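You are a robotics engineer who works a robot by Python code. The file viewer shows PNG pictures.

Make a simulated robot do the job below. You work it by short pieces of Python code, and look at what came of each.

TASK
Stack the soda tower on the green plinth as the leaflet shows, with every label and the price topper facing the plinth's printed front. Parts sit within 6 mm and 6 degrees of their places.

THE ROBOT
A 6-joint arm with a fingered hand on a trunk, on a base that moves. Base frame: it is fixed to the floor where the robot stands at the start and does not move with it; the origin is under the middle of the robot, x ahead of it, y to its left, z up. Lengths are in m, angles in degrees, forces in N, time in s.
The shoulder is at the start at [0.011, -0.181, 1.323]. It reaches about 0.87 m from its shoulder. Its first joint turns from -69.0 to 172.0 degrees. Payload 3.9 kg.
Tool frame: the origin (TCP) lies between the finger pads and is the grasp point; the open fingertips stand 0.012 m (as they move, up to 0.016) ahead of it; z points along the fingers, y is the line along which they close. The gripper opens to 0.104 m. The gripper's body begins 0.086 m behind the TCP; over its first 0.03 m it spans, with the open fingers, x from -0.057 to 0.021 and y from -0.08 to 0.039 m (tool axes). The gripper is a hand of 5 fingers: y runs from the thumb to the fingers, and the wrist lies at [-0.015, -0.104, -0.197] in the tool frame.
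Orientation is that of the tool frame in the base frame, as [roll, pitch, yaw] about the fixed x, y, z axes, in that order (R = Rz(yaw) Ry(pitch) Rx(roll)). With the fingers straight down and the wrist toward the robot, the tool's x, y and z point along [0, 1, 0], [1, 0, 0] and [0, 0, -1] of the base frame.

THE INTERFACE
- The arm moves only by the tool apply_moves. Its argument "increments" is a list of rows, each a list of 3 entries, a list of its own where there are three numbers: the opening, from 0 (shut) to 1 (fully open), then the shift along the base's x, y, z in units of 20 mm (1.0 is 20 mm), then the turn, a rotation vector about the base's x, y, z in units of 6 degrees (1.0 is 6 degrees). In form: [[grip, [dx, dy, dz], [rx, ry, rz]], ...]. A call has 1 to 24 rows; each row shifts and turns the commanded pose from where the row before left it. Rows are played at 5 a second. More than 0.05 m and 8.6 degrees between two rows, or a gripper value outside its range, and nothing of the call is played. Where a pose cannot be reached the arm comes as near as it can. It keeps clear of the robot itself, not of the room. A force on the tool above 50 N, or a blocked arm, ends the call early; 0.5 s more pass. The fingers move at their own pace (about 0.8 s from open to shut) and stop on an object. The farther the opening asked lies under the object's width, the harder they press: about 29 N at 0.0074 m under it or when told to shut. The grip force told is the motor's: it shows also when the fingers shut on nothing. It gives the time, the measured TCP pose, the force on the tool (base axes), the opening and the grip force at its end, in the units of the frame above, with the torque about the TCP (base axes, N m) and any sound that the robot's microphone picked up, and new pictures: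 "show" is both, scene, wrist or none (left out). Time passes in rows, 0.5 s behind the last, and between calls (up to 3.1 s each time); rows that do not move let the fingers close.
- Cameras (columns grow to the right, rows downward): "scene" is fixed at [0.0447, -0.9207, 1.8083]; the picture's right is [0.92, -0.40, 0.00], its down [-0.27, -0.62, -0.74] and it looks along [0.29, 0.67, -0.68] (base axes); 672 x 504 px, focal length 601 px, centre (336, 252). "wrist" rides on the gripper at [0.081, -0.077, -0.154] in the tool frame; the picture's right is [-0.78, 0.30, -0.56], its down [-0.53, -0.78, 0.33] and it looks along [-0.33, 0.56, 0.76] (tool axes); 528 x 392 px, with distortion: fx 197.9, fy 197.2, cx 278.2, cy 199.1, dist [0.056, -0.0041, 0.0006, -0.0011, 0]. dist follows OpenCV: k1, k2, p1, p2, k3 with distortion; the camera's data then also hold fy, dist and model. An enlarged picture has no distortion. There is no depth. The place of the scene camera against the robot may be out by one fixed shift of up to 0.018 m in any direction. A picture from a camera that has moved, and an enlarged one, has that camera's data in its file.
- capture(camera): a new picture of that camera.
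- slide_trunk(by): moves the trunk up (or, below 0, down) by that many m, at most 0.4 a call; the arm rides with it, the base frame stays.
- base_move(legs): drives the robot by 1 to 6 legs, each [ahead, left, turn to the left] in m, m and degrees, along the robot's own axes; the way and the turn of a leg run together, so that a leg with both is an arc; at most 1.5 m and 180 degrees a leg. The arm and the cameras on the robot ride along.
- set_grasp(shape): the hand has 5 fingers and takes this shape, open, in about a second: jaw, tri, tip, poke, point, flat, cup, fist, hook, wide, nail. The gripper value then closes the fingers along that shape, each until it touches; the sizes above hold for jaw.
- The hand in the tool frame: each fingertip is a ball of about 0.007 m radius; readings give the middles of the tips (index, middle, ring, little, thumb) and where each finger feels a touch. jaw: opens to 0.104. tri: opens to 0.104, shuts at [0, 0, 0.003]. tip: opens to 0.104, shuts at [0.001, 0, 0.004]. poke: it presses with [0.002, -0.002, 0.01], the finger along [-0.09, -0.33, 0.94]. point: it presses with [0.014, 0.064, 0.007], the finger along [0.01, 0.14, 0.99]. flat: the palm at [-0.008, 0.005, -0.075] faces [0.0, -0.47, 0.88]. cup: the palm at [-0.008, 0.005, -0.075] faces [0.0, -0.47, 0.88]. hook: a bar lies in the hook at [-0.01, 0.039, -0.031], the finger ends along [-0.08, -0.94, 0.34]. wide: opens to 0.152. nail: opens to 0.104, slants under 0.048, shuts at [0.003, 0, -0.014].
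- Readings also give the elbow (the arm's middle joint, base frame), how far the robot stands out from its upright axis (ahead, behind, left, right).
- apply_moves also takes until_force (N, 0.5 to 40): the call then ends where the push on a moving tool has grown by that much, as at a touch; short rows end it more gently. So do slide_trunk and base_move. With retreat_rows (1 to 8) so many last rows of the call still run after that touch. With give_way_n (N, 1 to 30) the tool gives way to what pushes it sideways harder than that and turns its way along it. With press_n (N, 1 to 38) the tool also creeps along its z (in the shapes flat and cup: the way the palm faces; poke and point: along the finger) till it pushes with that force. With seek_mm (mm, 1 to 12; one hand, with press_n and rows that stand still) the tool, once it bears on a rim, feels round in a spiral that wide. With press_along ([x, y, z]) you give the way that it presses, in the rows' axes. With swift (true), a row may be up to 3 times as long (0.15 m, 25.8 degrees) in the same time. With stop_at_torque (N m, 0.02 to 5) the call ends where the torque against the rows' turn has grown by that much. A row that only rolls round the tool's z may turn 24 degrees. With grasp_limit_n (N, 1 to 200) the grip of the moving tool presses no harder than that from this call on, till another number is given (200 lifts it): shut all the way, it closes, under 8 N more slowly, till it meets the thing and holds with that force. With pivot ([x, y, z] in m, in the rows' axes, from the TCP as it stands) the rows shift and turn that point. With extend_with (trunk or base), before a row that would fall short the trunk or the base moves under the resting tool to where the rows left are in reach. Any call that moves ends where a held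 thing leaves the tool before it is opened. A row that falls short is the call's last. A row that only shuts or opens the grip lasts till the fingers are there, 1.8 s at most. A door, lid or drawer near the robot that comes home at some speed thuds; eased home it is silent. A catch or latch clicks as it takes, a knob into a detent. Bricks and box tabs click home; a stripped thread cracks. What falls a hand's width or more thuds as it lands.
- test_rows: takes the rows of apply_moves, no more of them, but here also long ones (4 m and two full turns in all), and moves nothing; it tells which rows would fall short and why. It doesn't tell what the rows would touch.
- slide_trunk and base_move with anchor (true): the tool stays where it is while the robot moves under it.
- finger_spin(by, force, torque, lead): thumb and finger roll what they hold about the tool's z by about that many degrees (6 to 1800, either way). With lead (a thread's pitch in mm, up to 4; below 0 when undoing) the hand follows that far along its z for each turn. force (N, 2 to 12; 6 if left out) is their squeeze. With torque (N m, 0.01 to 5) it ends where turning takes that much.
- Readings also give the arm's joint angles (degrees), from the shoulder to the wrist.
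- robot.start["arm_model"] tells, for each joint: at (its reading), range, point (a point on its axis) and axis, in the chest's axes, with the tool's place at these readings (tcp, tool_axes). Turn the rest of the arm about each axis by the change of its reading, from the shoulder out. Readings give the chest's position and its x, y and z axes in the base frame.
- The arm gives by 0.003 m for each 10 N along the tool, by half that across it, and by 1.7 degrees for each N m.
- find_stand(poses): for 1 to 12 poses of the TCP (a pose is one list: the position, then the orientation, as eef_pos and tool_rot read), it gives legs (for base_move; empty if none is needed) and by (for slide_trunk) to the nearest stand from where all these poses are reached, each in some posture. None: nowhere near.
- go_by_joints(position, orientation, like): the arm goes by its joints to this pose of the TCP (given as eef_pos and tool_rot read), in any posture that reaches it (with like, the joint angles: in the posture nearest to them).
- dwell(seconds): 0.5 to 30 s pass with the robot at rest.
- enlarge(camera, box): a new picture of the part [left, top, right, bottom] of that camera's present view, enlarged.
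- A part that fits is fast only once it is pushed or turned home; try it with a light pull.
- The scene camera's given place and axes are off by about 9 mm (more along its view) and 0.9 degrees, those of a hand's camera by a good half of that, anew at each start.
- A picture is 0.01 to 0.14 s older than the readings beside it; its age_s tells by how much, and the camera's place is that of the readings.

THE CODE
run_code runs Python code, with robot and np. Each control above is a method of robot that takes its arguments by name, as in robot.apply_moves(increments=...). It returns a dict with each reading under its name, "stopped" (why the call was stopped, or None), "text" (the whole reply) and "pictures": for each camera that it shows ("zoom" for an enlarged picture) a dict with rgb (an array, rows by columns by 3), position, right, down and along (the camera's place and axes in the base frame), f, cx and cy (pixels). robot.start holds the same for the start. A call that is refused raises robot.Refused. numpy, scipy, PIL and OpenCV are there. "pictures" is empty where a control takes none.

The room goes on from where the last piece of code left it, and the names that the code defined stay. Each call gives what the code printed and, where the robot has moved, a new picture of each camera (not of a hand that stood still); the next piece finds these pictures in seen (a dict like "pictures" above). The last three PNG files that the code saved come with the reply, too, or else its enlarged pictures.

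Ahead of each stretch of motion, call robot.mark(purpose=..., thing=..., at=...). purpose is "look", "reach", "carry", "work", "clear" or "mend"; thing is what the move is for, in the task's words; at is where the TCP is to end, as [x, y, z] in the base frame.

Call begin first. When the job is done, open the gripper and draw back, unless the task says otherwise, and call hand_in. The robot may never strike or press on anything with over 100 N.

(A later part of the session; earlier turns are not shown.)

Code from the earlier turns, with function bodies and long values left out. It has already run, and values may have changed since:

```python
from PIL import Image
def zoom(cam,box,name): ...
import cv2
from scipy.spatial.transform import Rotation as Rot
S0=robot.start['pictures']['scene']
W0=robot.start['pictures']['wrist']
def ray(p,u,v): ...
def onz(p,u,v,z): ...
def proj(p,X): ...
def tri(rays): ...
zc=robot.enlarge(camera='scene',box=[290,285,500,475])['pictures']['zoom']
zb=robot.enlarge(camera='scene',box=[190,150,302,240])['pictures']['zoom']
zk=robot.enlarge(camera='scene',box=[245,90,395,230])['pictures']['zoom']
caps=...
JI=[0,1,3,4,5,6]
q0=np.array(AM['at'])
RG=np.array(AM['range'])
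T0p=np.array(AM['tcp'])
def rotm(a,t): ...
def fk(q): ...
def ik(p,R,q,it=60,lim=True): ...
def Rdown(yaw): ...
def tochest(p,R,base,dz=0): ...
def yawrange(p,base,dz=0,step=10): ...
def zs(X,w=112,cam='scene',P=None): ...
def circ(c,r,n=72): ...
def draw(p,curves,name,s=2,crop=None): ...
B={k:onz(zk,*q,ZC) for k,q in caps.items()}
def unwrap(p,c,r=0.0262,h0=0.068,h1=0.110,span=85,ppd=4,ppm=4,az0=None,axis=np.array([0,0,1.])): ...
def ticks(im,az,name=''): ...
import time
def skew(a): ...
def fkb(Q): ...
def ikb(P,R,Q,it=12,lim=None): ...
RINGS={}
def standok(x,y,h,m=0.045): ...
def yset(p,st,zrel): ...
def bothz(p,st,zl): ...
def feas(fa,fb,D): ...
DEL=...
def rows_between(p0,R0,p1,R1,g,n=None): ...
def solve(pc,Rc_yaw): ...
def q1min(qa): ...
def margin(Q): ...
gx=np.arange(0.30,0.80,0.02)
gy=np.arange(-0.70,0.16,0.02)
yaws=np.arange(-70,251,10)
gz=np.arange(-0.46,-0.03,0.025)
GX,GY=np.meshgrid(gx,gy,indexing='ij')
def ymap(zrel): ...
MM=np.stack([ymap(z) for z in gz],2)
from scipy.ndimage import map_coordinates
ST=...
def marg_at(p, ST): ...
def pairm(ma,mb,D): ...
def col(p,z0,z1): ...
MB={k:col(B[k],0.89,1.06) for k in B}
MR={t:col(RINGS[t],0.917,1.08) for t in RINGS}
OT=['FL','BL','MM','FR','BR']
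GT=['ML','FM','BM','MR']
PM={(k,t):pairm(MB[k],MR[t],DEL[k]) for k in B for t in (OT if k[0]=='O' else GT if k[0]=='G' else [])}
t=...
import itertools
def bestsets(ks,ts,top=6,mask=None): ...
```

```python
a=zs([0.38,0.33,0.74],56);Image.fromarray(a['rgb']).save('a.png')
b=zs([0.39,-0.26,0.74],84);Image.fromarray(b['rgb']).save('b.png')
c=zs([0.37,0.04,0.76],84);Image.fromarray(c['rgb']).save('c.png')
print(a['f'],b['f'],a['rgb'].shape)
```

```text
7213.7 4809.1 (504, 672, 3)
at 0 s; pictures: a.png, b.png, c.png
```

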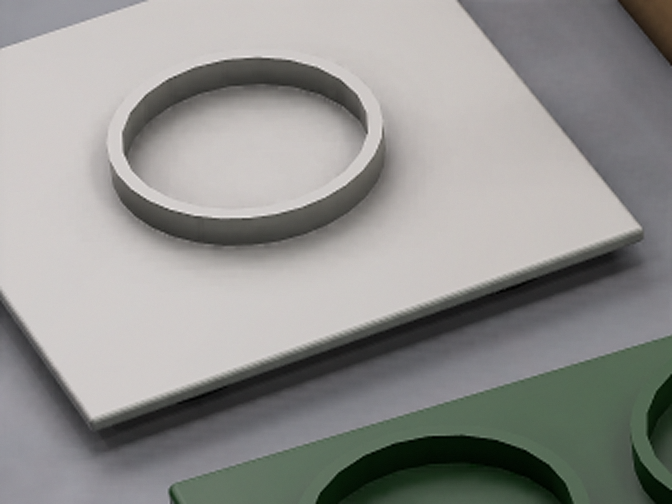

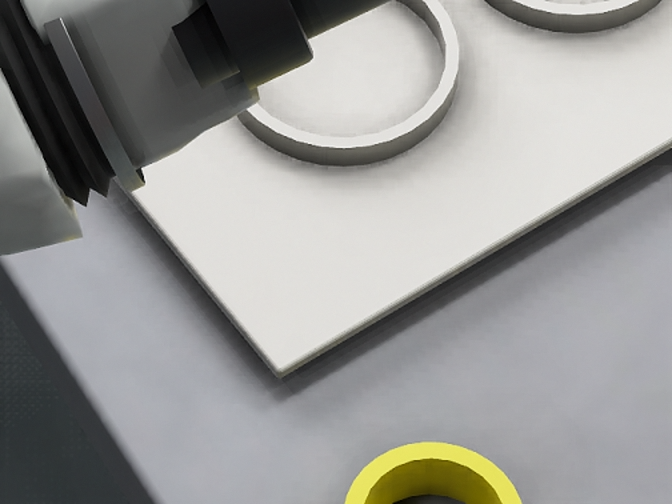

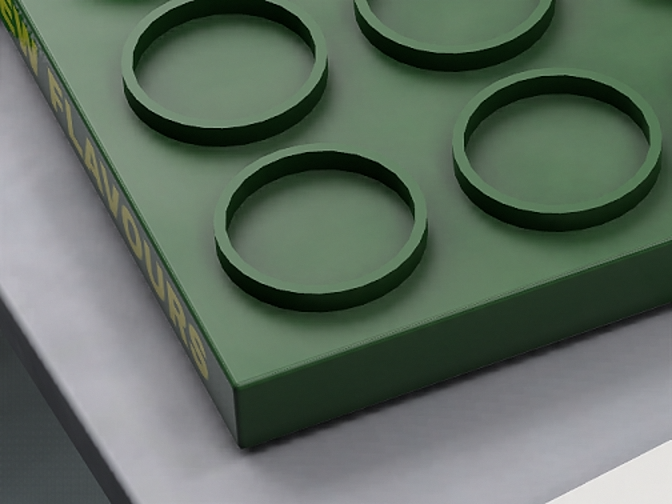

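```python
open('vis.py','w').write('''
import numpy as np, cv2
from scipy.spatial.transform import Rotation as Rot
from scipy.optimize import least_squares
from PIL import Image
PAR={};PRI={}
def addpar(n,v,s,mean=None):
    PAR[n]=np.array(v,float); PRI[n]=(np.array(v if mean is None else mean,float),np.broadcast_to(np.array(s,float),PAR[n].shape).copy())
def cam(p,P=None):
    P=P or PAR
    R=np.c_[p['right'],p['down'],p['along']];o=np.array(p['position'],float)
    if p['cam']=='scene':
        d=P['scene'];R=R@Rot.from_rotvec(np.radians(d[3:])).as_matrix();o=o+d[:3]
    else:
        d=P['wrist'];o=o+R@d[:3];R=R@Rot.from_rotvec(np.radians(d[3:])).as_matrix()
        if p['view'] in P:
            e=P[p['view']];E=Rot.from_rotvec(np.radians(e[3:])).as_matrix();c=p['tcp'];o=c+E@(o-c)+e[:3];R=E@R
    q=dict(p);q.update(position=o,right=R[:,0],down=R[:,1],along=R[:,2]);return q
def pj(c,X):
    X=X-c['position'];z=X@c['along']
    return np.stack([c['cx']+c['f']*(X@c['right'])/z,c['cy']+c['f']*(X@c['down'])/z],-1)
def Rz(a): 
    a=np.radians(a);return np.array([[np.cos(a),-np.sin(a),0],[np.sin(a),np.cos(a),0],[0,0,1]])
TH=np.linspace(0,2*np.pi,48,endpoint=False);UN=np.c_[np.cos(TH),np.sin(TH),0*TH];TN=np.c_[-np.sin(TH),np.cos(TH),0*TH];EZ=np.array([0,0,1.])
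# a curve: points, tangents, direction toward the darker side (0 if unknown), wall normal, rule (1 facing, -1 facing away, 0 all)
def ringc(c,ri,ro,h,R=np.eye(3),bottom=True,far=False):
    U=UN@R.T;T=TN@R.T;Z=np.tile(R[:,2],(48,1))
    L=[(c+ro*U,T,-Z,U,1),(c+ri*U,T,-Z,-U,1)]
    if bottom: L+=[(c+ro*U-h*Z,T,Z,U,1),(c+ri*U-h*Z,T,Z,-U,1)]
    if far: L+=[(c+ro*U,T,0*Z,U,-1)]
    return L
def sqc(c,a,b,R,rule=0,n=24,pol=0):
    s=np.linspace(-0.93,0.93,n);L=[]
    for u,v,hu,hv in ((R[:,0],R[:,1],a,b),(-R[:,0],R[:,1],a,b),(R[:,1],R[:,0],b,a),(-R[:,1],R[:,0],b,a)):
        L.append((c+hu*u+np.outer(s*hv,v),np.tile(v,(n,1)),np.tile(u*pol,(n,1)),np.tile(u,(n,1)),rule))
    return L
OBJ={}
OBS=[]
def curves(name,P,o): 
    L=OBJ[name](P,o)
    return [np.concatenate([l[i] for l in L]) for i in range(4)]+[np.concatenate([np.full(len(l[0]),l[4]) for l in L])]
def measure(p,name,rng=0.004,thr=2.0,mask=None):
    c=cam(p);X,T,D,N,rule=curves(name,PAR,c['position'])
    V=c['position']-X;dist=np.linalg.norm(V,axis=1);V/=dist[:,None];fc=(V*N).sum(1)
    ok=(rule==0)|((rule==1)&(fc>0.17))|((rule==-1)&(fc<-0.03))
    ok&=(X-c['position'])@c['along']>0.03
    uv=pj(c,X);t=pj(c,X+1e-4*T)-uv;t/=np.linalg.norm(t,axis=1,keepdims=True)+1e-12;n=np.c_[-t[:,1],t[:,0]]
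    sg=np.sign(((pj(c,X+1e-4*D)-uv)*n).sum(1))*(np.abs(D).sum(1)>0)
    H,W=p['rgb'].shape[:2];Rp=max(2.5,rng*c['f']/np.median((X-c['position'])@c['along']))
    ok&=(uv[:,0]>Rp+2)&(uv[:,0]<W-Rp-2)&(uv[:,1]>Rp+2)&(uv[:,1]<H-Rp-2)
    if mask is not None: ok&=mask(uv,X)
    idx=np.where(ok)[0]
    if len(idx)==0: return None
    if 'sm' not in p: p['sm']=cv2.GaussianBlur(p['rgb'].astype(np.float32),(0,0),0.8)
    s=np.arange(-Rp-1,Rp+1.01,0.5);pr=0
    for a in (-1.5,0,1.5):
        q=uv[idx,None]+s[None,:,None]*n[idx,None]+a*t[idx,None]-0.5
        pr=pr+cv2.remap(p['sm'],q[...,0].astype(np.float32),q[...,1].astype(np.float32),cv2.INTER_LINEAR)/3
    g=pr[:,2:]-pr[:,:-2];ss=s[1:-1]
    mag=np.linalg.norm(g,axis=2)/1.73;lum=-g.mean(2)*sg[idx,None]
    sc=np.where(sg[idx,None]!=0,lum,mag)
    k=(sc*np.exp(-0.5*(ss/(1.0*Rp))**2)).argmax(1);r=np.arange(len(idx))
    good=(k>0)&(k<len(ss)-1);k=np.clip(k,1,len(ss)-2)
    a,b,d=sc[r,k-1],sc[r,k],sc[r,k+1];den=a-2*b+d
    off=ss[k]+0.5*np.clip(0.5*(a-d)/np.where(den<-1e-6,den,-1e9),-1,1)
    good&=(b>thr)&(den<0)
    idx=idx[good]
    if len(idx)<4: return None
    return dict(p=p,name=name,idx=idx,uv=uv[idx]+off[good,None]*n[idx],n=n[idx])
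def resid(ob,P,cc=None,cache=None):
    c=cc or cam(ob['p'],P)
    X=curves(ob['name'],P,c['position'])[0][ob['idx']]
    return ((pj(c,X)-ob['uv'])*ob['n']).sum(1)
def fit(obs,free,extra=None,it=6,sig=1.0):
    sz=[PAR[n].size for n in free];off=np.r_[0,np.cumsum(sz)];N=off[-1]
    class Tr(dict):
        def __getitem__(s,k): s.used.add(k);return dict.__getitem__(s,k)
    for _ in range(it):
        A=np.zeros((N,N));b=np.zeros(N)
        for j,n in enumerate(free):
            m,s=PRI[n];sl=slice(off[j],off[j+1]);A[sl,sl]+=np.diag(1/s**2);b[sl]+=(m-PAR[n])/s**2
        items=[(lambda P,ob=ob:resid(ob,P)/sig,min(1,25/len(ob['idx']))*ob.get('w',1),True) for ob in obs]+[(e,1,False) for e in (extra or [])]
        for f,w0,rob in items:
            P=Tr(PAR);P.used=set();r=f(P);cols=[];J=[]
            for j,n in enumerate(free):
                if n not in P.used: continue
                for k in range(sz[j]):
                    h=min(PRI[n][1][k]*1e-3,1e-4)
                    Q=dict(PAR);v=PAR[n].copy();v[k]+=h;Q[n]=v;J.append((f(Q)-r)/h);cols.append(off[j]+k)
            if not cols: continue
            J=np.array(J).T
            sc=max(1.0,1.5*np.median(np.abs(r))) if rob else 1
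            w=w0/(1+(r/sc)**2) if rob else np.ones(len(r))
            A[np.ix_(cols,cols)]+=J.T@(J*w[:,None]);b[cols]-=J.T@(w*r)
        d=np.linalg.solve(A,b)
        for j,n in enumerate(free): PAR[n]=PAR[n]+d[off[j]:off[j+1]]
    C=np.sqrt(np.diag(np.linalg.inv(A)))
    return {n:C[off[j]:off[j+1]] for j,n in enumerate(free)}
def show(p,names,obs=(),fn=None,s=2):
    img=cv2.resize(p['rgb'],None,fx=s,fy=s,interpolation=cv2.INTER_CUBIC);c=cam(p)
    for name in names:
        X,T,D,N,rule=curves(name,PAR,c['position']);V=c['position']-X;V/=np.linalg.norm(V,axis=1)[:,None];fc=(V*N).sum(1)
        ok=((rule==0)|((rule==1)&(fc>0.1))|((rule==-1)&(fc<0)))&((X-c['position'])@c['along']>0.03)
        for u in pj(c,X[ok])*s-0.5:
            if np.abs(u).max()<5000: cv2.circle(img,(int(u[0]*16),int(u[1]*16)),20,(255,0,0),-1,cv2.LINE_AA,4)
    for ob in obs:
        if ob['p'] is p:
            for u in ob['uv']*s-0.5: cv2.circle(img,(int(u[0]*16),int(u[1]*16)),12,(0,255,255),-1,cv2.LINE_AA,4)
    if fn: Image.fromarray(img).save(fn)
    return img
''')
import importlib,sys
sys.path.insert(0,'.')
import vis;importlib.reload(vis)
from vis import PAR,PRI,addpar,cam,OBJ,ringc,sqc,Rz,UN,TN,EZ,measure,fit,show,resid
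addpar('scene',np.zeros(6),[.012,.012,.012,.7,.7,.7]);addpar('wrist',np.zeros(6),[.004,.004,.004,.5,.5,.5])
addpar('zt',[0.735],0.03)
addpar('plinth',[0.4425,0.1245,1.7],[.05,.05,5]);addpar('pdim',[0.028,0.124,0.078],[.01,.01,.01]);addpar('ring',[0.0295,0.033,0.008],[.005,.005,.003])
def ringpos(P,i,j):
    x,y,a=P['plinth'];return np.array([x,y,P['zt'][0]+P['pdim'][0]])+Rz(a)@np.array([i,j,0])*P['pdim'][2]
def o_plinth(P,o):
    x,y,a=P['plinth'];R=Rz(a);h,s,pi=P['pdim'];ri,ro,rh=P['ring'];z=P['zt'][0]
    L=sqc(np.array([x,y,z+h]),s,s,R,-1)+sqc(np.array([x,y,z]),s,s,R,1)
    for i in(-1,0,1):
        for j in(-1,0,1): L+=ringc(ringpos(P,i,j)+[0,0,rh],ri,ro,rh,R)
    return L
OBJ['plinth']=o_plinth
addpar('sb',[0.370,0.366,5.7],[.05,.05,5]);addpar('sbdim',[0.009,0.068],[.005,.01]);addpar('bb',[0.445,-0.165,11],[.05,.05,5]);addpar('bbdim',[0.009,0.107,0.039],[.005,.01,.004])
def o_sb(P,o):
    x,y,a=P['sb'];R=Rz(a);h,s=P['sbdim'];ri,ro,rh=P['ring'];c=np.array([x,y,P['zt'][0]+h])
    return sqc(c,s,s,R,-1,pol=1)+sqc(c-[0,0,0.0008],s,s,R,1,pol=1)+ringc(c+[0,0,rh],ri,ro,rh,R)
def o_bb(P,o):
    x,y,a=P['bb'];R=Rz(a);h,s,pi=P['bbdim'];ri,ro,rh=P['ring'];c=np.array([x,y,P['zt'][0]+h])
    L=sqc(c,s,s,R,-1,pol=1)+sqc(c-[0,0,0.0008],s,s,R,1,pol=1)
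    for i in(-1,1):
        for j in(-1,1): L+=ringc(c+R@[i*pi,j*pi,rh],ri,ro,rh,R)
    return L
OBJ['sb']=o_sb;OBJ['bb']=o_bb
addpar('cdim',[0.017,0.022,0.015],[.005,.005,.005])
for n,q in zip(['C1','C2','C3','C4'],[(443,265),(526,336),(358,434),(278,355)]):
    addpar(n,onz(zc,*q,0.75)[:2],0.05)
    OBJ[n]=lambda P,o,n=n:ringc(np.r_[P[n],P['zt'][0]+P['cdim'][2]],*P['cdim'],bottom=False,far=True)+ringc(np.r_[P[n],P['zt'][0]+P['cdim'][2]],*P['cdim'])[2:3]
def szoom(X,w=112):
    u,v=proj(cam(S0),X)[0];h=int(w*0.75)
    l=int(round(min(max(u-w/2,0),672-w)));t=int(round(min(max(v-h/2,0),504-h)))
    p=robot.enlarge(camera='scene',box=[l,t,l+w,t+h])['pictures']['zoom'];p['cam']='scene';return p
S0['cam']='scene'
sp=szoom([0.443,0.125,0.76],140);ssb=szoom([0.37,0.37,0.74]);sbb=szoom([0.445,-0.165,0.74],160);sc_=szoom([0.455,-0.37,0.745],140)
SO=[]
for rng in (0.005,0.003,0.0015):
    SO=[measure(sp,'plinth',rng),measure(ssb,'sb',rng),measure(sbb,'bb',rng)]+[measure(sc_,n,rng) for n in ['C1','C2','C3','C4']]
    sd=fit(SO,['plinth','pdim','ring','sb','sbdim','bb','bbdim','cdim','C1','C2','C3','C4']+(['scene'] if rng<0.004 else []))
for n in sd:print(n,PAR[n],sd[n])
show(sp,['plinth'],SO,'a.png');show(sbb,['bb'],SO,'b.png');Image.fromarray(np.hstack([show(ssb,['sb'],SO,s=1),show(sc_,['C1','C2','C3','C4'],SO,s=1)])).save('c.png')
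```

```text
plinth [0.4449 0.1401 1.5659] [0.014  0.0139 0.6287]
pdim [0.0319 0.1251 0.0787] [0.0014 0.0014 0.0008]
ring [0.0287 0.0322 0.008 ] [0.0004 0.0004 0.0002]
sb [0.3742 0.3913 5.8374] [0.0157 0.0162 0.6613]
sbdim [0.0103 0.0693] [0.0042 0.0008]
bb [ 0.446  -0.1511 10.5692] [0.0123 0.0125 0.6336]
bbdim [0.0099 0.1089 0.0395] [0.0042 0.0012 0.0005]
cdim [0.02   0.0203 0.0162] [0.0002 0.0002 0.0003]
C1 [ 0.5272 -0.3199] [0.0117 0.0117]
C2 [ 0.5517 -0.4011] [0.0115 0.0115]
C3 [ 0.3965 -0.4217] [0.011  0.0109]
C4 [ 0.3727 -0.3401] [0.0112 0.0111]
scene [ 0.0001 -0.0047 -0.0051  0.7003 -0.2133  0.3593] [0.0105 0.0105 0.0106 0.1436 0.4563 0.4253]
at 0 s; pictures: a.png, b.png, c.png
```

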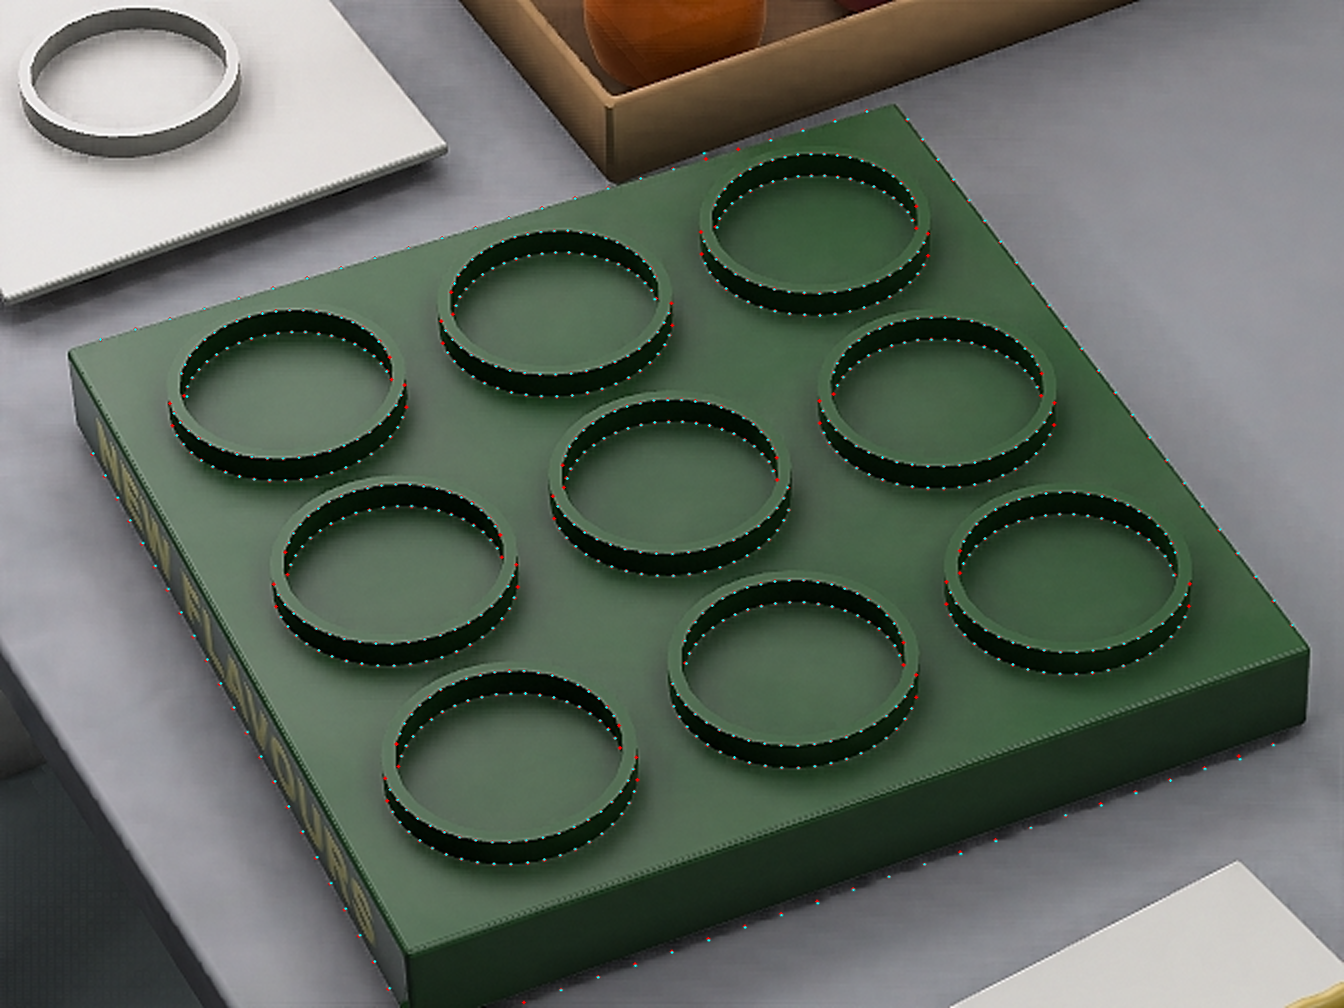

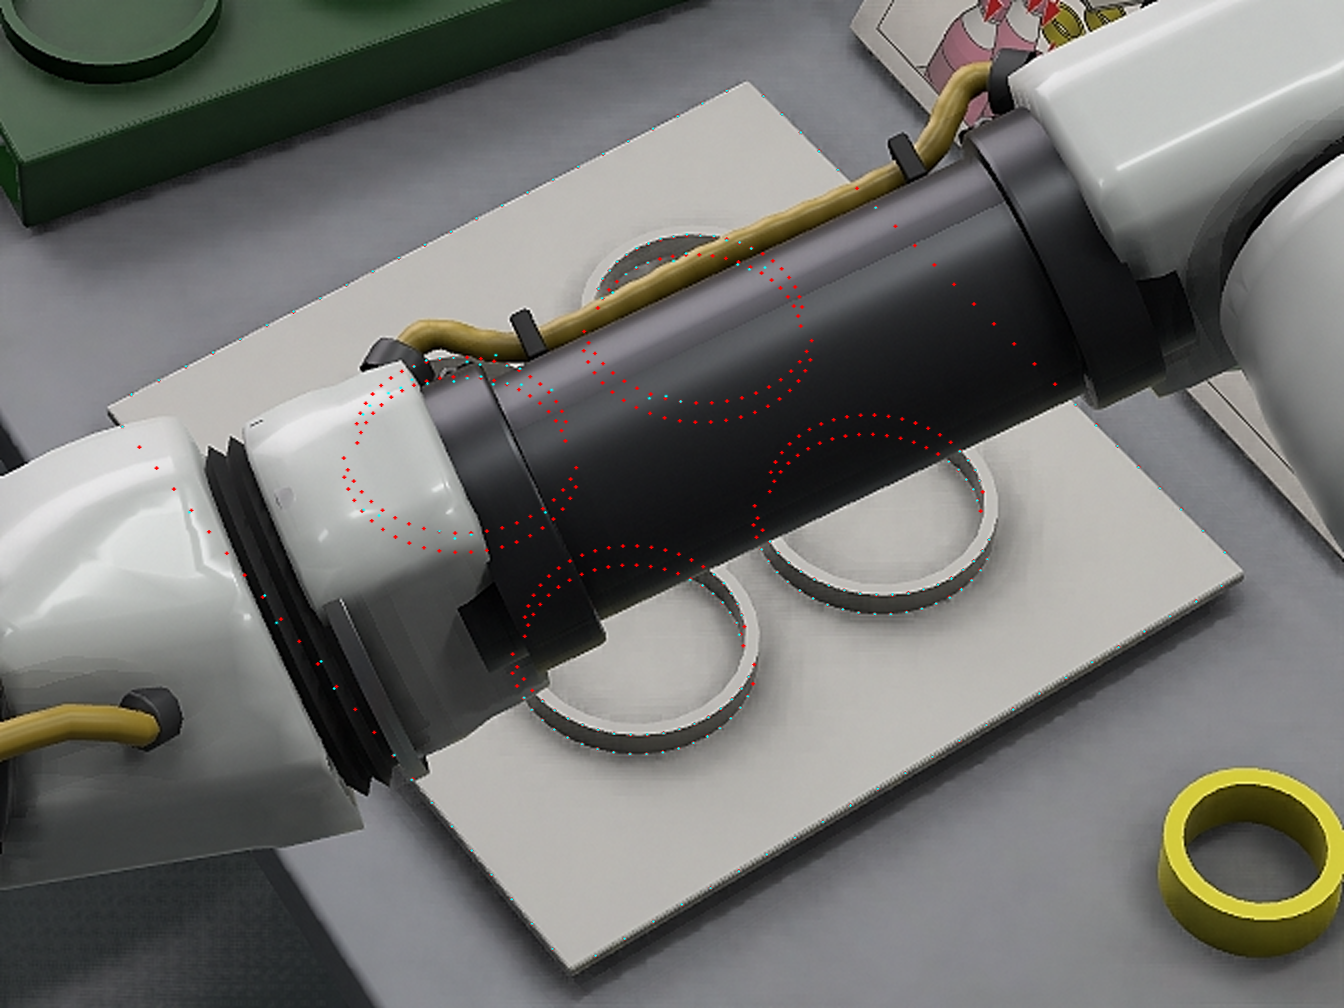

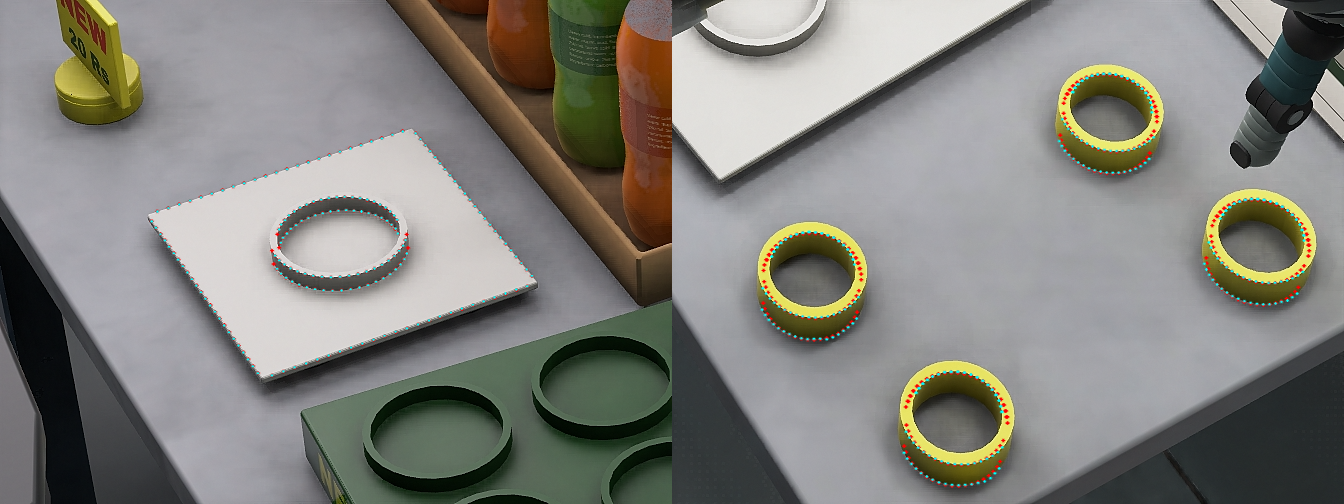

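```python
def o_plinth(P,o):
    x,y,a=P['plinth'];R=Rz(a);h,s,pi=P['pdim'];ri,ro,rh=P['ring'];z=P['zt'][0]
    L=sqc(np.array([x,y,z+h]),s,s,R,-1)
    for i in(-1,0,1):
        for j in(-1,0,1): L+=ringc(ringpos(P,i,j)+[0,0,rh],ri,ro,rh,R)
    return L
OBJ['plinth']=o_plinth
addpar('pdim',[0.028,0.125,0.0787],[.003,.01,.01])
def reproj_init(n,p,uv,z): PAR[n][:2]=onz(cam(p),*uv,z)[:2]
addpar('cdim',[0.0168,0.0225,0.018],[.002,.002,.003])
for n,q in zip(['C1','C2','C3','C4'],[(443,265),(526,336),(358,434),(278,355)]):
    zc['cam']='scene';reproj_init(n,zc,q,PAR['zt'][0]+0.018)
VIEWS=[]
def newview(r,s=(.0006,.0006,.0006,.1,.1,.1)):
    n='v%d'%len(VIEWS);addpar(n,np.zeros(6),s);VIEWS.append((n,r));return n
def wzoom(view,W,X=None,w=176,box=None):
    if box is None:
        Wc=dict(W);Wc.update(cam='wrist',view=view[0],tcp=np.array(view[1]['eef_pos']))
        u,v=proj(cam(Wc),X)[0];h=int(w*392/528)
        l=int(round(min(max(u-w/2,0),528-w)));t=int(round(min(max(v-h/2,0),392-h)));box=[l,t,l+w,t+h]
    p=robot.enlarge(camera='wrist',box=box)['pictures']['zoom'];p.update(cam='wrist',view=view[0],tcp=np.array(view[1]['eef_pos']));return p
newview(robot.start)
w1=wzoom(VIEWS[0],W0,box=[0,140,220,304]);w2=wzoom(VIEWS[0],W0,box=[0,260,176,392]);w3=wzoom(VIEWS[0],W0,box=[200,160,420,324])
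for rng in (0.002,0.0015):
    SO=[measure(sp,'plinth',rng),measure(ssb,'sb',rng),measure(sbb,'bb',rng)]+[measure(sc_,n,rng) for n in ['C1','C2','C3','C4']]
    sd=fit(SO,['plinth','pdim','ring','sb','sbdim','bb','bbdim','cdim','C1','C2','C3','C4','scene'])
for n in sd:print(n,PAR[n],sd[n])
Image.fromarray(np.hstack([show(w1,['bb','C1','C2','C3','C4'],s=1),show(w2,['C1','C2','C3','C4'],s=1)])).save('a.png')
show(sc_,['C1','C2','C3','C4'],SO,'b.png',1)
Rt=Rot.from_euler('xyz',robot.start['tool_rot'],degrees=True).as_matrix()
tips=np.array(robot.start['fingertips'])@Rt.T+robot.start['eef_pos']
st_=szoom(tips.mean(0),112)
def dots(p,X,r=0.007,s=1):
    img=cv2.resize(p['rgb'],None,fx=s,fy=s,interpolation=cv2.INTER_CUBIC);c=cam(p)
    for x in X:
        u=vis.pj(c,x)*s;cv2.circle(img,(int(u[0]),int(u[1])),int(s*r*c['f']/((x-c['position'])@c['along'])),(255,0,0),1,cv2.LINE_AA)
    return img
Image.fromarray(np.hstack([dots(st_,tips),np.vstack([dots(w3,tips),np.zeros((504-392,528,3),np.uint8)])])).save('c.png')
```

```text
plinth [0.4455 0.1432 1.5868] [0.014  0.0142 0.6288]
pdim [0.0276 0.1257 0.079 ] [0.0028 0.0014 0.0009]
ring [0.0287 0.0322 0.0081] [0.0004 0.0004 0.0003]
sb [0.3734 0.3903 5.8155] [0.0157 0.0162 0.6617]
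sbdim [0.01   0.0692] [0.0043 0.0008]
bb [ 0.4452 -0.152  10.5369] [0.0123 0.0125 0.6348]
bbdim [0.0097 0.1089 0.0395] [0.0043 0.0012 0.0005]
cdim [0.0178 0.0227 0.0162] [0.0002 0.0002 0.0003]
C1 [ 0.5279 -0.3187] [0.0117 0.0117]
C2 [ 0.5525 -0.4001] [0.0115 0.0115]
C3 [ 0.3971 -0.4203] [0.011  0.0109]
C4 [ 0.373  -0.3385] [0.0112 0.0111]
scene [ 0.     -0.0051 -0.0049  0.6679 -0.2303  0.3907] [0.0105 0.0105 0.0105 0.1519 0.4562 0.4262]
Traceback (most recent call last):
  File "code22", line 39, in <module>
    Image.fromarray(np.hstack([dots(st_,tips),np.vstack([dots(w3,tips),np.zeros((504-392,528,3),np.uint8)])])).save('c.png')
                    ~~~~~~~~~^^^^^^^^^^^^^^^^^^^^^^^^^^^^^^^^^^^^^^^^^^^^^^^^^^^^^^^^^^^^^^^^^^^^^^^^^^^^^^^^
ValueError: all the input array dimensions except for the concatenation axis must match exactly, but along dimension 0, the array at index 0 has size 504 and the array at index 1 has size 505
at 0 s; pictures: a.png, b.png
```

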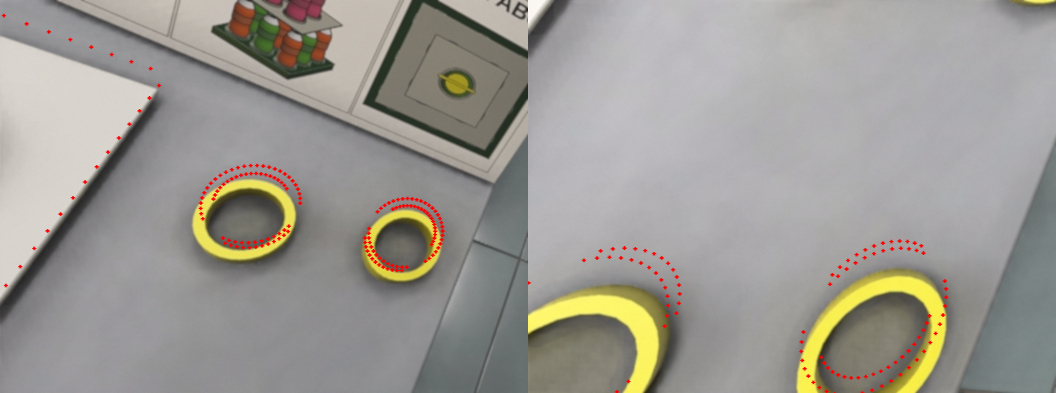

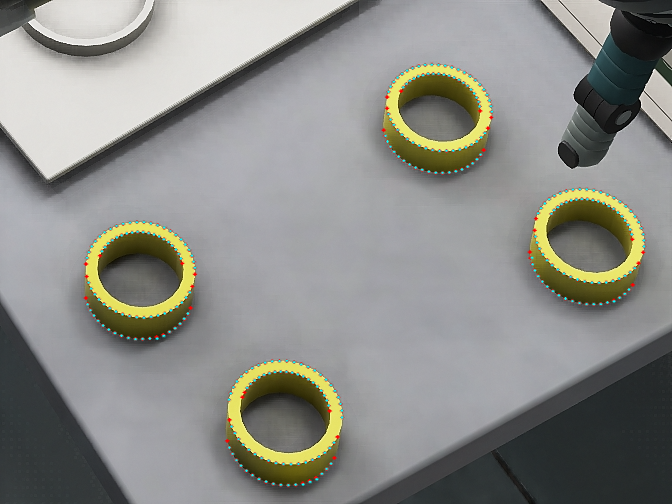

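```python
def hs(ims):
    H=max(i.shape[0] for i in ims);return np.hstack([np.vstack([i,np.zeros((H-i.shape[0],i.shape[1],3),np.uint8)]) for i in ims])
def save(ims,fn): Image.fromarray(hs(ims) if isinstance(ims,list) else ims).save(fn)
CN=['C1','C2','C3','C4']
ctop=lambda P,n:np.r_[P[n],P['zt'][0]+P['cdim'][2]]
def ptobs(p,f,uv,s=1.): return lambda P:(vis.pj(cam(p,P),f(P))-np.array(uv))/s
FREE=['zt','plinth','pdim','ring','sb','sbdim','bb','bbdim','cdim']+CN+['scene','wrist','v0']
ex=[ptobs(w1,lambda P:ctop(P,'C1'),(244,220)),ptobs(w1,lambda P:ctop(P,'C2'),(403,244)),ptobs(w2,lambda P:ctop(P,'C3'),(343,352),3)]
sd=fit(SO,FREE,ex)
for rng in (0.002,0.0015):
    WO=[o for o in [measure(w1,'bb',rng),measure(w1,'C1',rng),measure(w1,'C2',rng),measure(w2,'C3',rng),measure(w2,'C4',rng)] if o]
    sd=fit(SO+WO,FREE)
for n in sd:print(n,PAR[n],sd[n])
save([show(w1,['bb']+CN,WO,s=1),show(w2,CN,WO,s=1)],'a.png')
save([dots(st_,tips),dots(w3,tips)],'c.png')
```

```text
zt [0.7408] [0.0061]
plinth [0.436  0.1364 1.9862] [0.0056 0.0085 0.4042]
pdim [0.0277 0.1249 0.0785] [0.0028 0.0016 0.001 ]
ring [0.0285 0.032  0.008 ] [0.0004 0.0004 0.0003]
sb [0.3627 0.3814 6.2167] [0.0068 0.0116 0.4537]
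sbdim [0.0102 0.0688] [0.0042 0.0009]
bb [ 0.437  -0.1583 10.9369] [0.0044 0.0054 0.3996]
bbdim [0.012  0.108  0.0391] [0.0015 0.0013 0.0005]
cdim [0.0176 0.0226 0.0161] [0.0002 0.0003 0.0003]
C1 [ 0.5212 -0.3214] [0.0042 0.0043]
C2 [ 0.5461 -0.4021] [0.0043 0.0042]
C3 [ 0.392  -0.4233] [0.004  0.0041]
C4 [ 0.3674 -0.3422] [0.0041 0.0042]
scene [ 0.0005 -0.0074 -0.0067  0.6863 -0.5216  0.1152] [0.007  0.0076 0.0085 0.1158 0.2892 0.2681]
wrist [ 0.0001 -0.0007 -0.0005  0.1587  0.2332  0.3721] [0.0038 0.0038 0.0038 0.3072 0.3199 0.3452]
v0 [ 0.      0.      0.      0.0027 -0.0139 -0.0116] [0.0006 0.0006 0.0006 0.0988 0.0986 0.0991]
at 0 s; pictures: a.png, c.png
```

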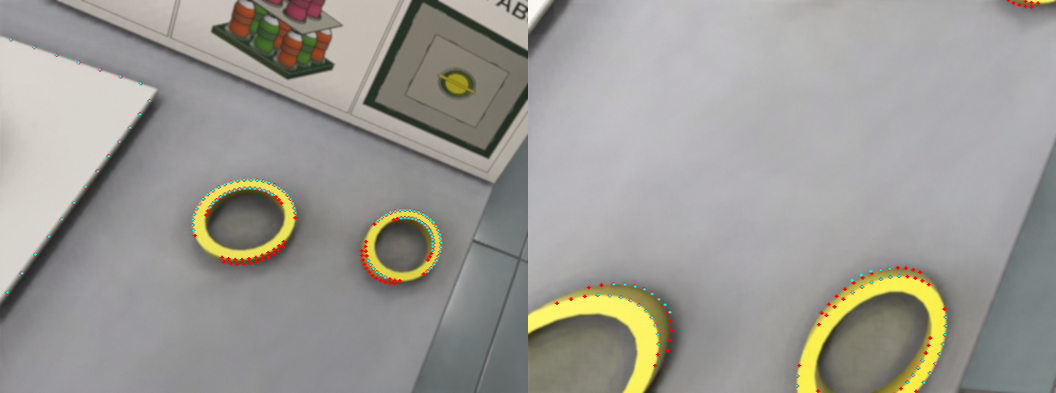

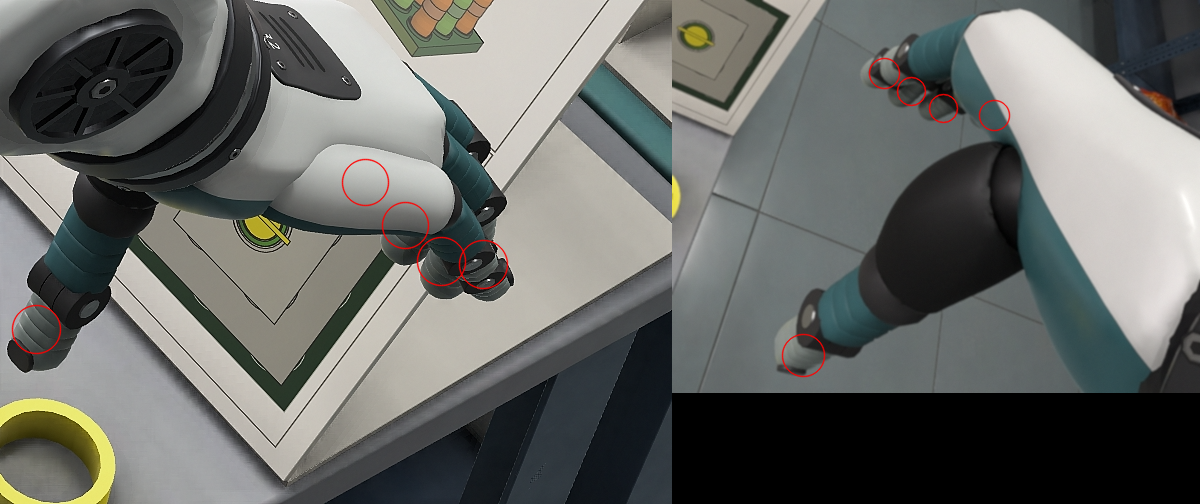

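```python
from scipy.interpolate import CubicSpline
HK=np.array([0.024,0.04,0.055,0.07,0.085,0.10,0.115,0.13,0.142,0.15,0.156])
addpar('prof',[0.015,0.0228,0.0268,0.0268,0.0262,0.0258,0.0245,0.026,0.0265,0.0245,0.019],0.002)
addpar('cap',[0.0153,0.015],[.002,.003]);addpar('band',[0.074,0.103,0.04],0.005);addpar('zcap',[0.160],0.01)
HS=np.arange(0.042,0.1535,0.003);_W=CubicSpline(HK,np.eye(len(HK)));_Wr=_W(HS);_Wd=_W(HS,1)
def bottle_curves(P,o,c,R=np.eye(3),body=True):
    rc,hc=P['cap'];ol=R.T@(o-c);D=np.hypot(ol[0],ol[1]);a=np.arctan2(ol[1],ol[0]);Z=np.tile(EZ,(48,1))
    L=[((rc-0.0004)*UN-[0,0,0.0004],TN,0*Z,UN,-1),(rc*UN-[0,0,hc],TN,Z,UN,1)]
    for s in(-1,1):
        t=a+s*np.arccos(min(rc/D,1));u=np.array([np.cos(t),np.sin(t),0]);hh=np.linspace(0.002,hc-0.002,8)
        L.append((rc*u-np.outer(hh,EZ),Z[:8],0*Z[:8],np.tile(u,(8,1)),0))
    if body:
        r=_Wr@P['prof'];dr=-(_Wd@P['prof'])
        cs=(r+dr*(ol[2]+HS))/D
        for s in(-1,1):
            t=a+s*np.arccos(np.clip(cs,-1,1));u=np.c_[np.cos(t),np.sin(t),0*t]
            X=r[:,None]*u-np.outer(HS,EZ);N=u-np.outer(dr,EZ);T=np.cross(N,X-ol);T/=np.linalg.norm(T,axis=1)[:,None]
            Nn=np.where((np.abs(cs)<0.9)[:,None],ol-X,X-ol);Nn/=np.linalg.norm(Nn,axis=1)[:,None]
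            L.append((X,T,0*T,Nn,1))
        h0,h1,h2=P['band']
        L+=[((_W(h0)@P['prof'])*UN-[0,0,h0],TN,-Z,UN,1),((_W(h1)@P['prof'])*UN-[0,0,h1],TN,Z,UN,1)]
    return [(c+X@R.T,T@R.T,Dk@R.T,N@R.T,k) for X,T,Dk,N,k in L]
def bpos(P,k): return np.r_[P[k],P['zt'][0]+P['zcap'][0]]
zk['cam']='scene'
for k,q in caps.items():
    addpar(k,onz(cam(zk),q[0]+0.5,q[1]-0.3,PAR['zt'][0]+0.160)[:2],0.05)
    OBJ[k]=lambda P,o,k=k:bottle_curves(P,o,bpos(P,k),body=False)
    OBJ[k+'b']=lambda P,o,k=k:bottle_curves(P,o,bpos(P,k))
sk1=szoom(bpos(PAR,'P3')-[0,0,0.07]);sk2=szoom(bpos(PAR,'G3')-[0,0,0.02])
above=lambda h:(lambda uv,X:X[:,2]>PAR['zt'][0]+PAR['zcap'][0]-h)
for rng in (0.003,0.002,0.0015):
    BO=[measure(sk2,k,rng) for k in caps if k not in('G5','P3','O3')]+[measure(sk1,k+'b',rng,mask=above(h)) for k,h in(('G5',0.145),('P3',0.15),('O3',0.156))]
    sd=fit(BO,list(caps)+['cap','prof','band'])
FREE+=list(caps)+['cap','prof','band']
sd=fit(SO+WO+BO,FREE)
for n in sd:print(n,PAR[n],sd[n])
show(sk1,['G5b','P3b','O3b'],BO,'a.png');show(sk2,list(caps),BO,'b.png')
```

```text
zt [0.7414] [0.0046]
plinth [0.4359 0.1352 1.9998] [0.005  0.0057 0.3712]
pdim [0.0277 0.1246 0.0783] [0.0028 0.001  0.0006]
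ring [0.0285 0.0319 0.008 ] [0.0003 0.0003 0.0003]
sb [0.3627 0.3797 6.2304] [0.006  0.0079 0.4251]
sbdim [0.0101 0.0686] [0.0042 0.0005]
bb [ 0.437  -0.1587 10.9433] [0.004  0.0044 0.3682]
bbdim [0.0118 0.1079 0.0391] [0.0015 0.0007 0.0003]
cdim [0.0176 0.0226 0.0161] [0.0001 0.0001 0.0003]
C1 [ 0.521  -0.3216] [0.0039 0.004 ]
C2 [ 0.546  -0.4021] [0.0039 0.004 ]
C3 [ 0.3921 -0.4233] [0.0039 0.004 ]
C4 [ 0.3675 -0.3424] [0.0039 0.0039]
scene [ 0.0009 -0.006  -0.0074  0.6585 -0.5083  0.0983] [0.0058 0.006  0.0059 0.1125 0.2593 0.2381]
wrist [ 0.0001 -0.0007 -0.0005  0.1596  0.2375  0.3621] [0.0037 0.0036 0.0037 0.2986 0.3101 0.3239]
v0 [ 0.      0.      0.      0.0025 -0.0138 -0.0113] [0.0006 0.0006 0.0006 0.0988 0.0986 0.0989]
P1 [0.491  0.6445] [0.0072 0.0088]
O1 [0.4984 0.5705] [0.0068 0.0083]
O2 [0.5063 0.4963] [0.0065 0.0078]
G1 [0.5138 0.4222] [0.0061 0.0073]
O3 [0.5216 0.348 ] [0.0058 0.0069]
G2 [0.5653 0.6522] [0.0073 0.0089]
G3 [0.5729 0.578 ] [0.007  0.0084]
G4 [0.5805 0.5039] [0.0066 0.0079]
P2 [0.596  0.4298] [0.0063 0.0074]
P3 [0.5959 0.3555] [0.006 0.007]
P4 [0.6395 0.6595] [0.0075 0.0091]
O4 [0.6472 0.5854] [0.0071 0.0085]
O5 [0.6548 0.5113] [0.0068 0.0081]
G5 [0.6701 0.363 ] [0.0061 0.0071]
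cap [0.0154 0.0151] [0.0001 0.0002]
prof [0.0152 0.0214 0.0258 0.0267 0.0261 0.0264 0.0247 0.0259 0.027  0.0247 0.0189] [0.002  0.0005 0.0003 0.0003 0.0003 0.0004 0.0004 0.0003 0.0004 0.001  0.0019]
band [0.0758 0.1044 0.04  ] [0.0007 0.0009 0.005 ]
at 0 s; pictures: a.png, b.png
```

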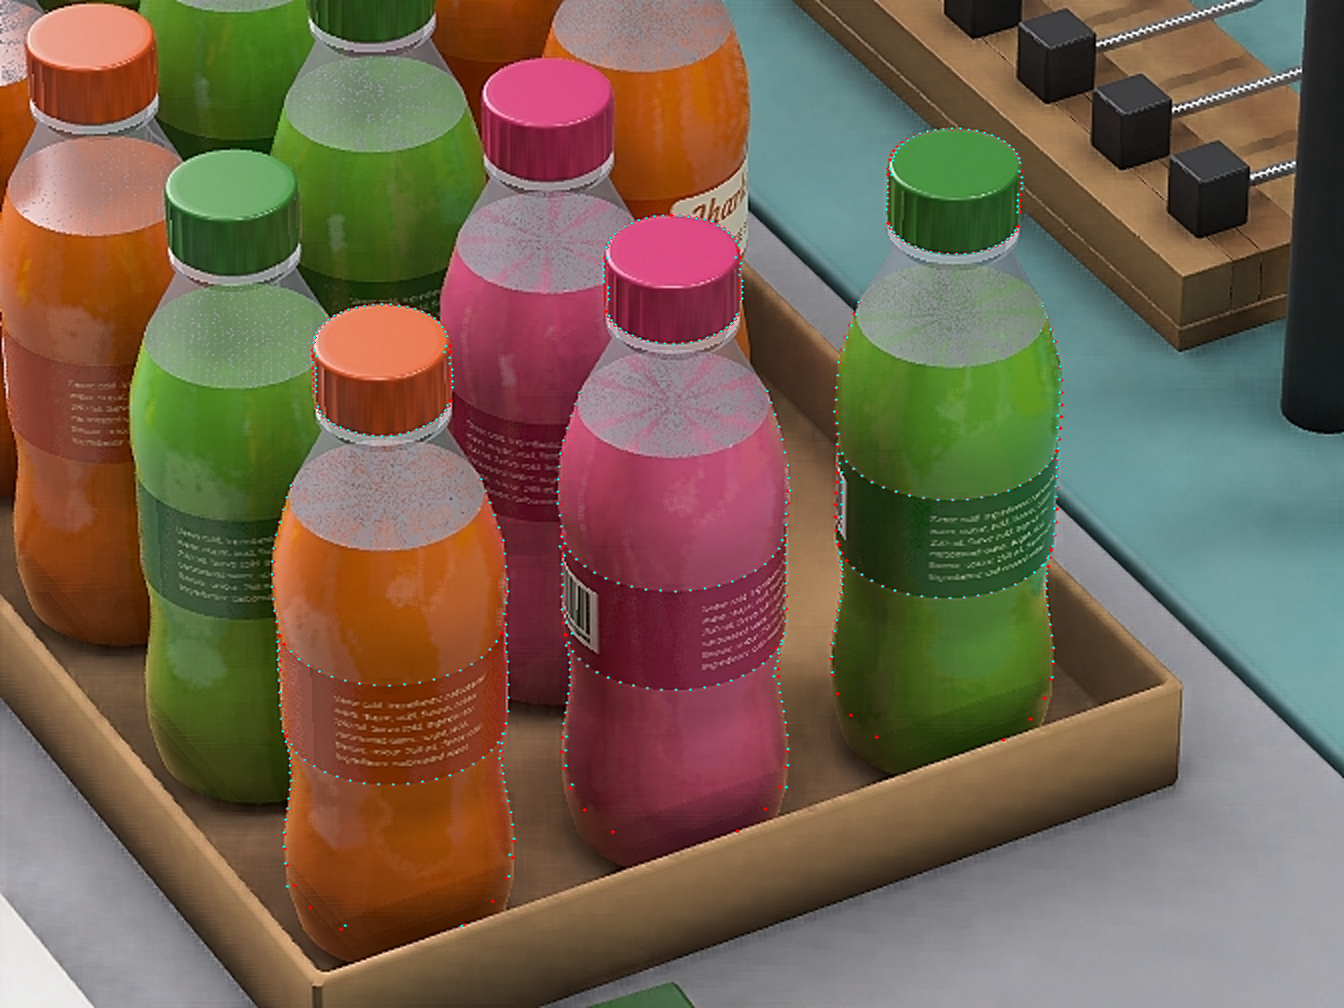

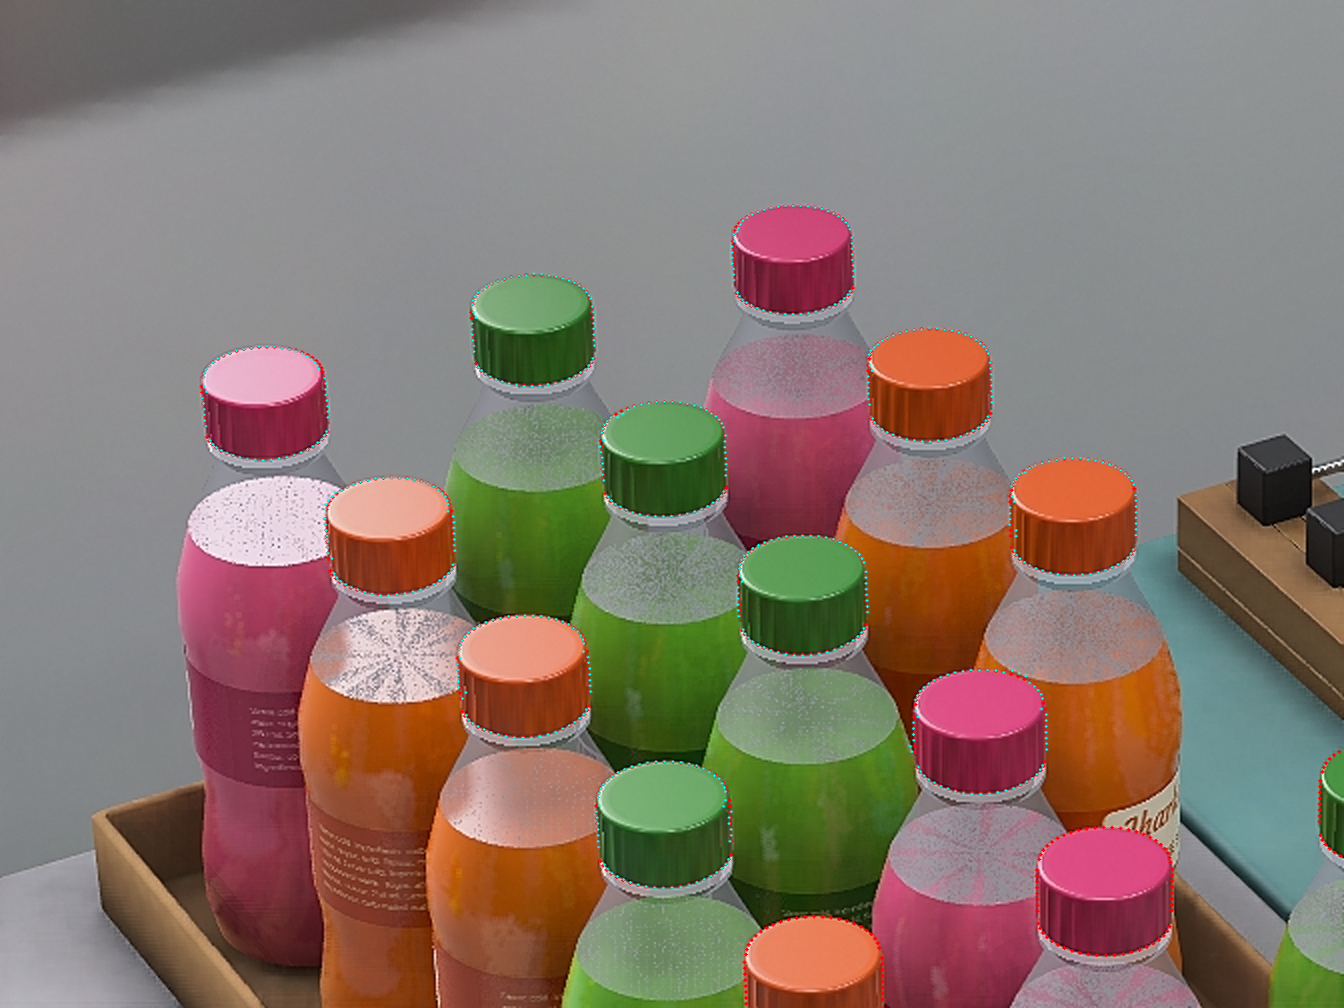

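```python
Sc=cam(S0);W0c=dict(W0);W0c.update(cam='wrist',view='v0',tcp=np.array(robot.start['eef_pos']));Wc=cam(W0c)
zt=PAR['zt'][0]
print('leaf top right',tri([ray(Sc,595,297),ray(Wc,336,48.5)]))
print('leaf bottom right',tri([ray(Sc,507,416),ray(Wc,223,215)]))
print('leaf bottom left',onz(Sc,387,288,zt))
TRt=tri([ray(Sc,595,297),ray(Wc,336,48.5)])[0]
print('leaf top left',onz(Sc,450,182,TRt[2]))
print('table',onz(Sc,184,175,zt),onz(Sc,384,487,zt),onz(Sc,581,379,zt))
print('wall/floor',onz(Sc,0,378,0),onz(Sc,25,368,0),onz(Sc,225,292,0))
zb['cam']='scene';print('topper',onz(cam(zb),188,222,zt),onz(cam(zb),188,203,zt+0.015))
print('crate',[onz(cam(zk),*q,zt+0.03) for q in [(101,219),(298,452),(557,364)]],onz(cam(zk),299,481,zt),onz(cam(zk),556,393,zt))
print('posts',onz(Sc,393,169,zt),onz(Sc,404,179,zt),'board2',onz(Sc,494,168,1.0),onz(Sc,645,277,1.0))
a=zoom('scene',[170,160,282,330],'a.png')
for z in (0.5,0.4,0.3,0.0):print(proj(cam(dict(a,cam='scene')),[0.245,0.645,z]))
```

```text
leaf top right (array([ 0.7705, -0.4139,  1.0053]), [0.0008968140848122148, 0.0008968140848122696])
leaf bottom right (array([ 0.6223, -0.4337,  0.7401]), [0.0013005775818823115, 0.0013005775818823837])
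leaf bottom left [ 0.5645 -0.0139  0.7414]
leaf top left [0.7179 0.0028 1.0053]
table [0.2116 0.6724 0.7414] [ 0.3286 -0.4696  0.7414] [ 0.82   -0.4212  0.7414]
wall/floor [-0.5739  0.7772  0.    ] [-0.4881  0.7889  0.    ] [0.2971 0.8742 0.    ]
topper [0.2923 0.5536 0.7414] [0.2932 0.5493 0.7564]
crate [array([0.441 , 0.6692, 0.7714]), array([0.4804, 0.2946, 0.7714]), array([0.7114, 0.3167, 0.7714])] [0.4808 0.2964 0.7414] [0.7125 0.3177 0.7414]
posts [0.8153 0.4422 0.7414] [0.8213 0.3809 0.7414] board2 [0.8463 0.0163 1.    ] [ 0.8984 -0.4057  1.    ]
[[284.1279 228.2975]]
[[296.9564 293.674 ]]
[[308.9822 354.9604]]
[[340.9328 517.7873]]
at 0 s; pictures: a.png
```

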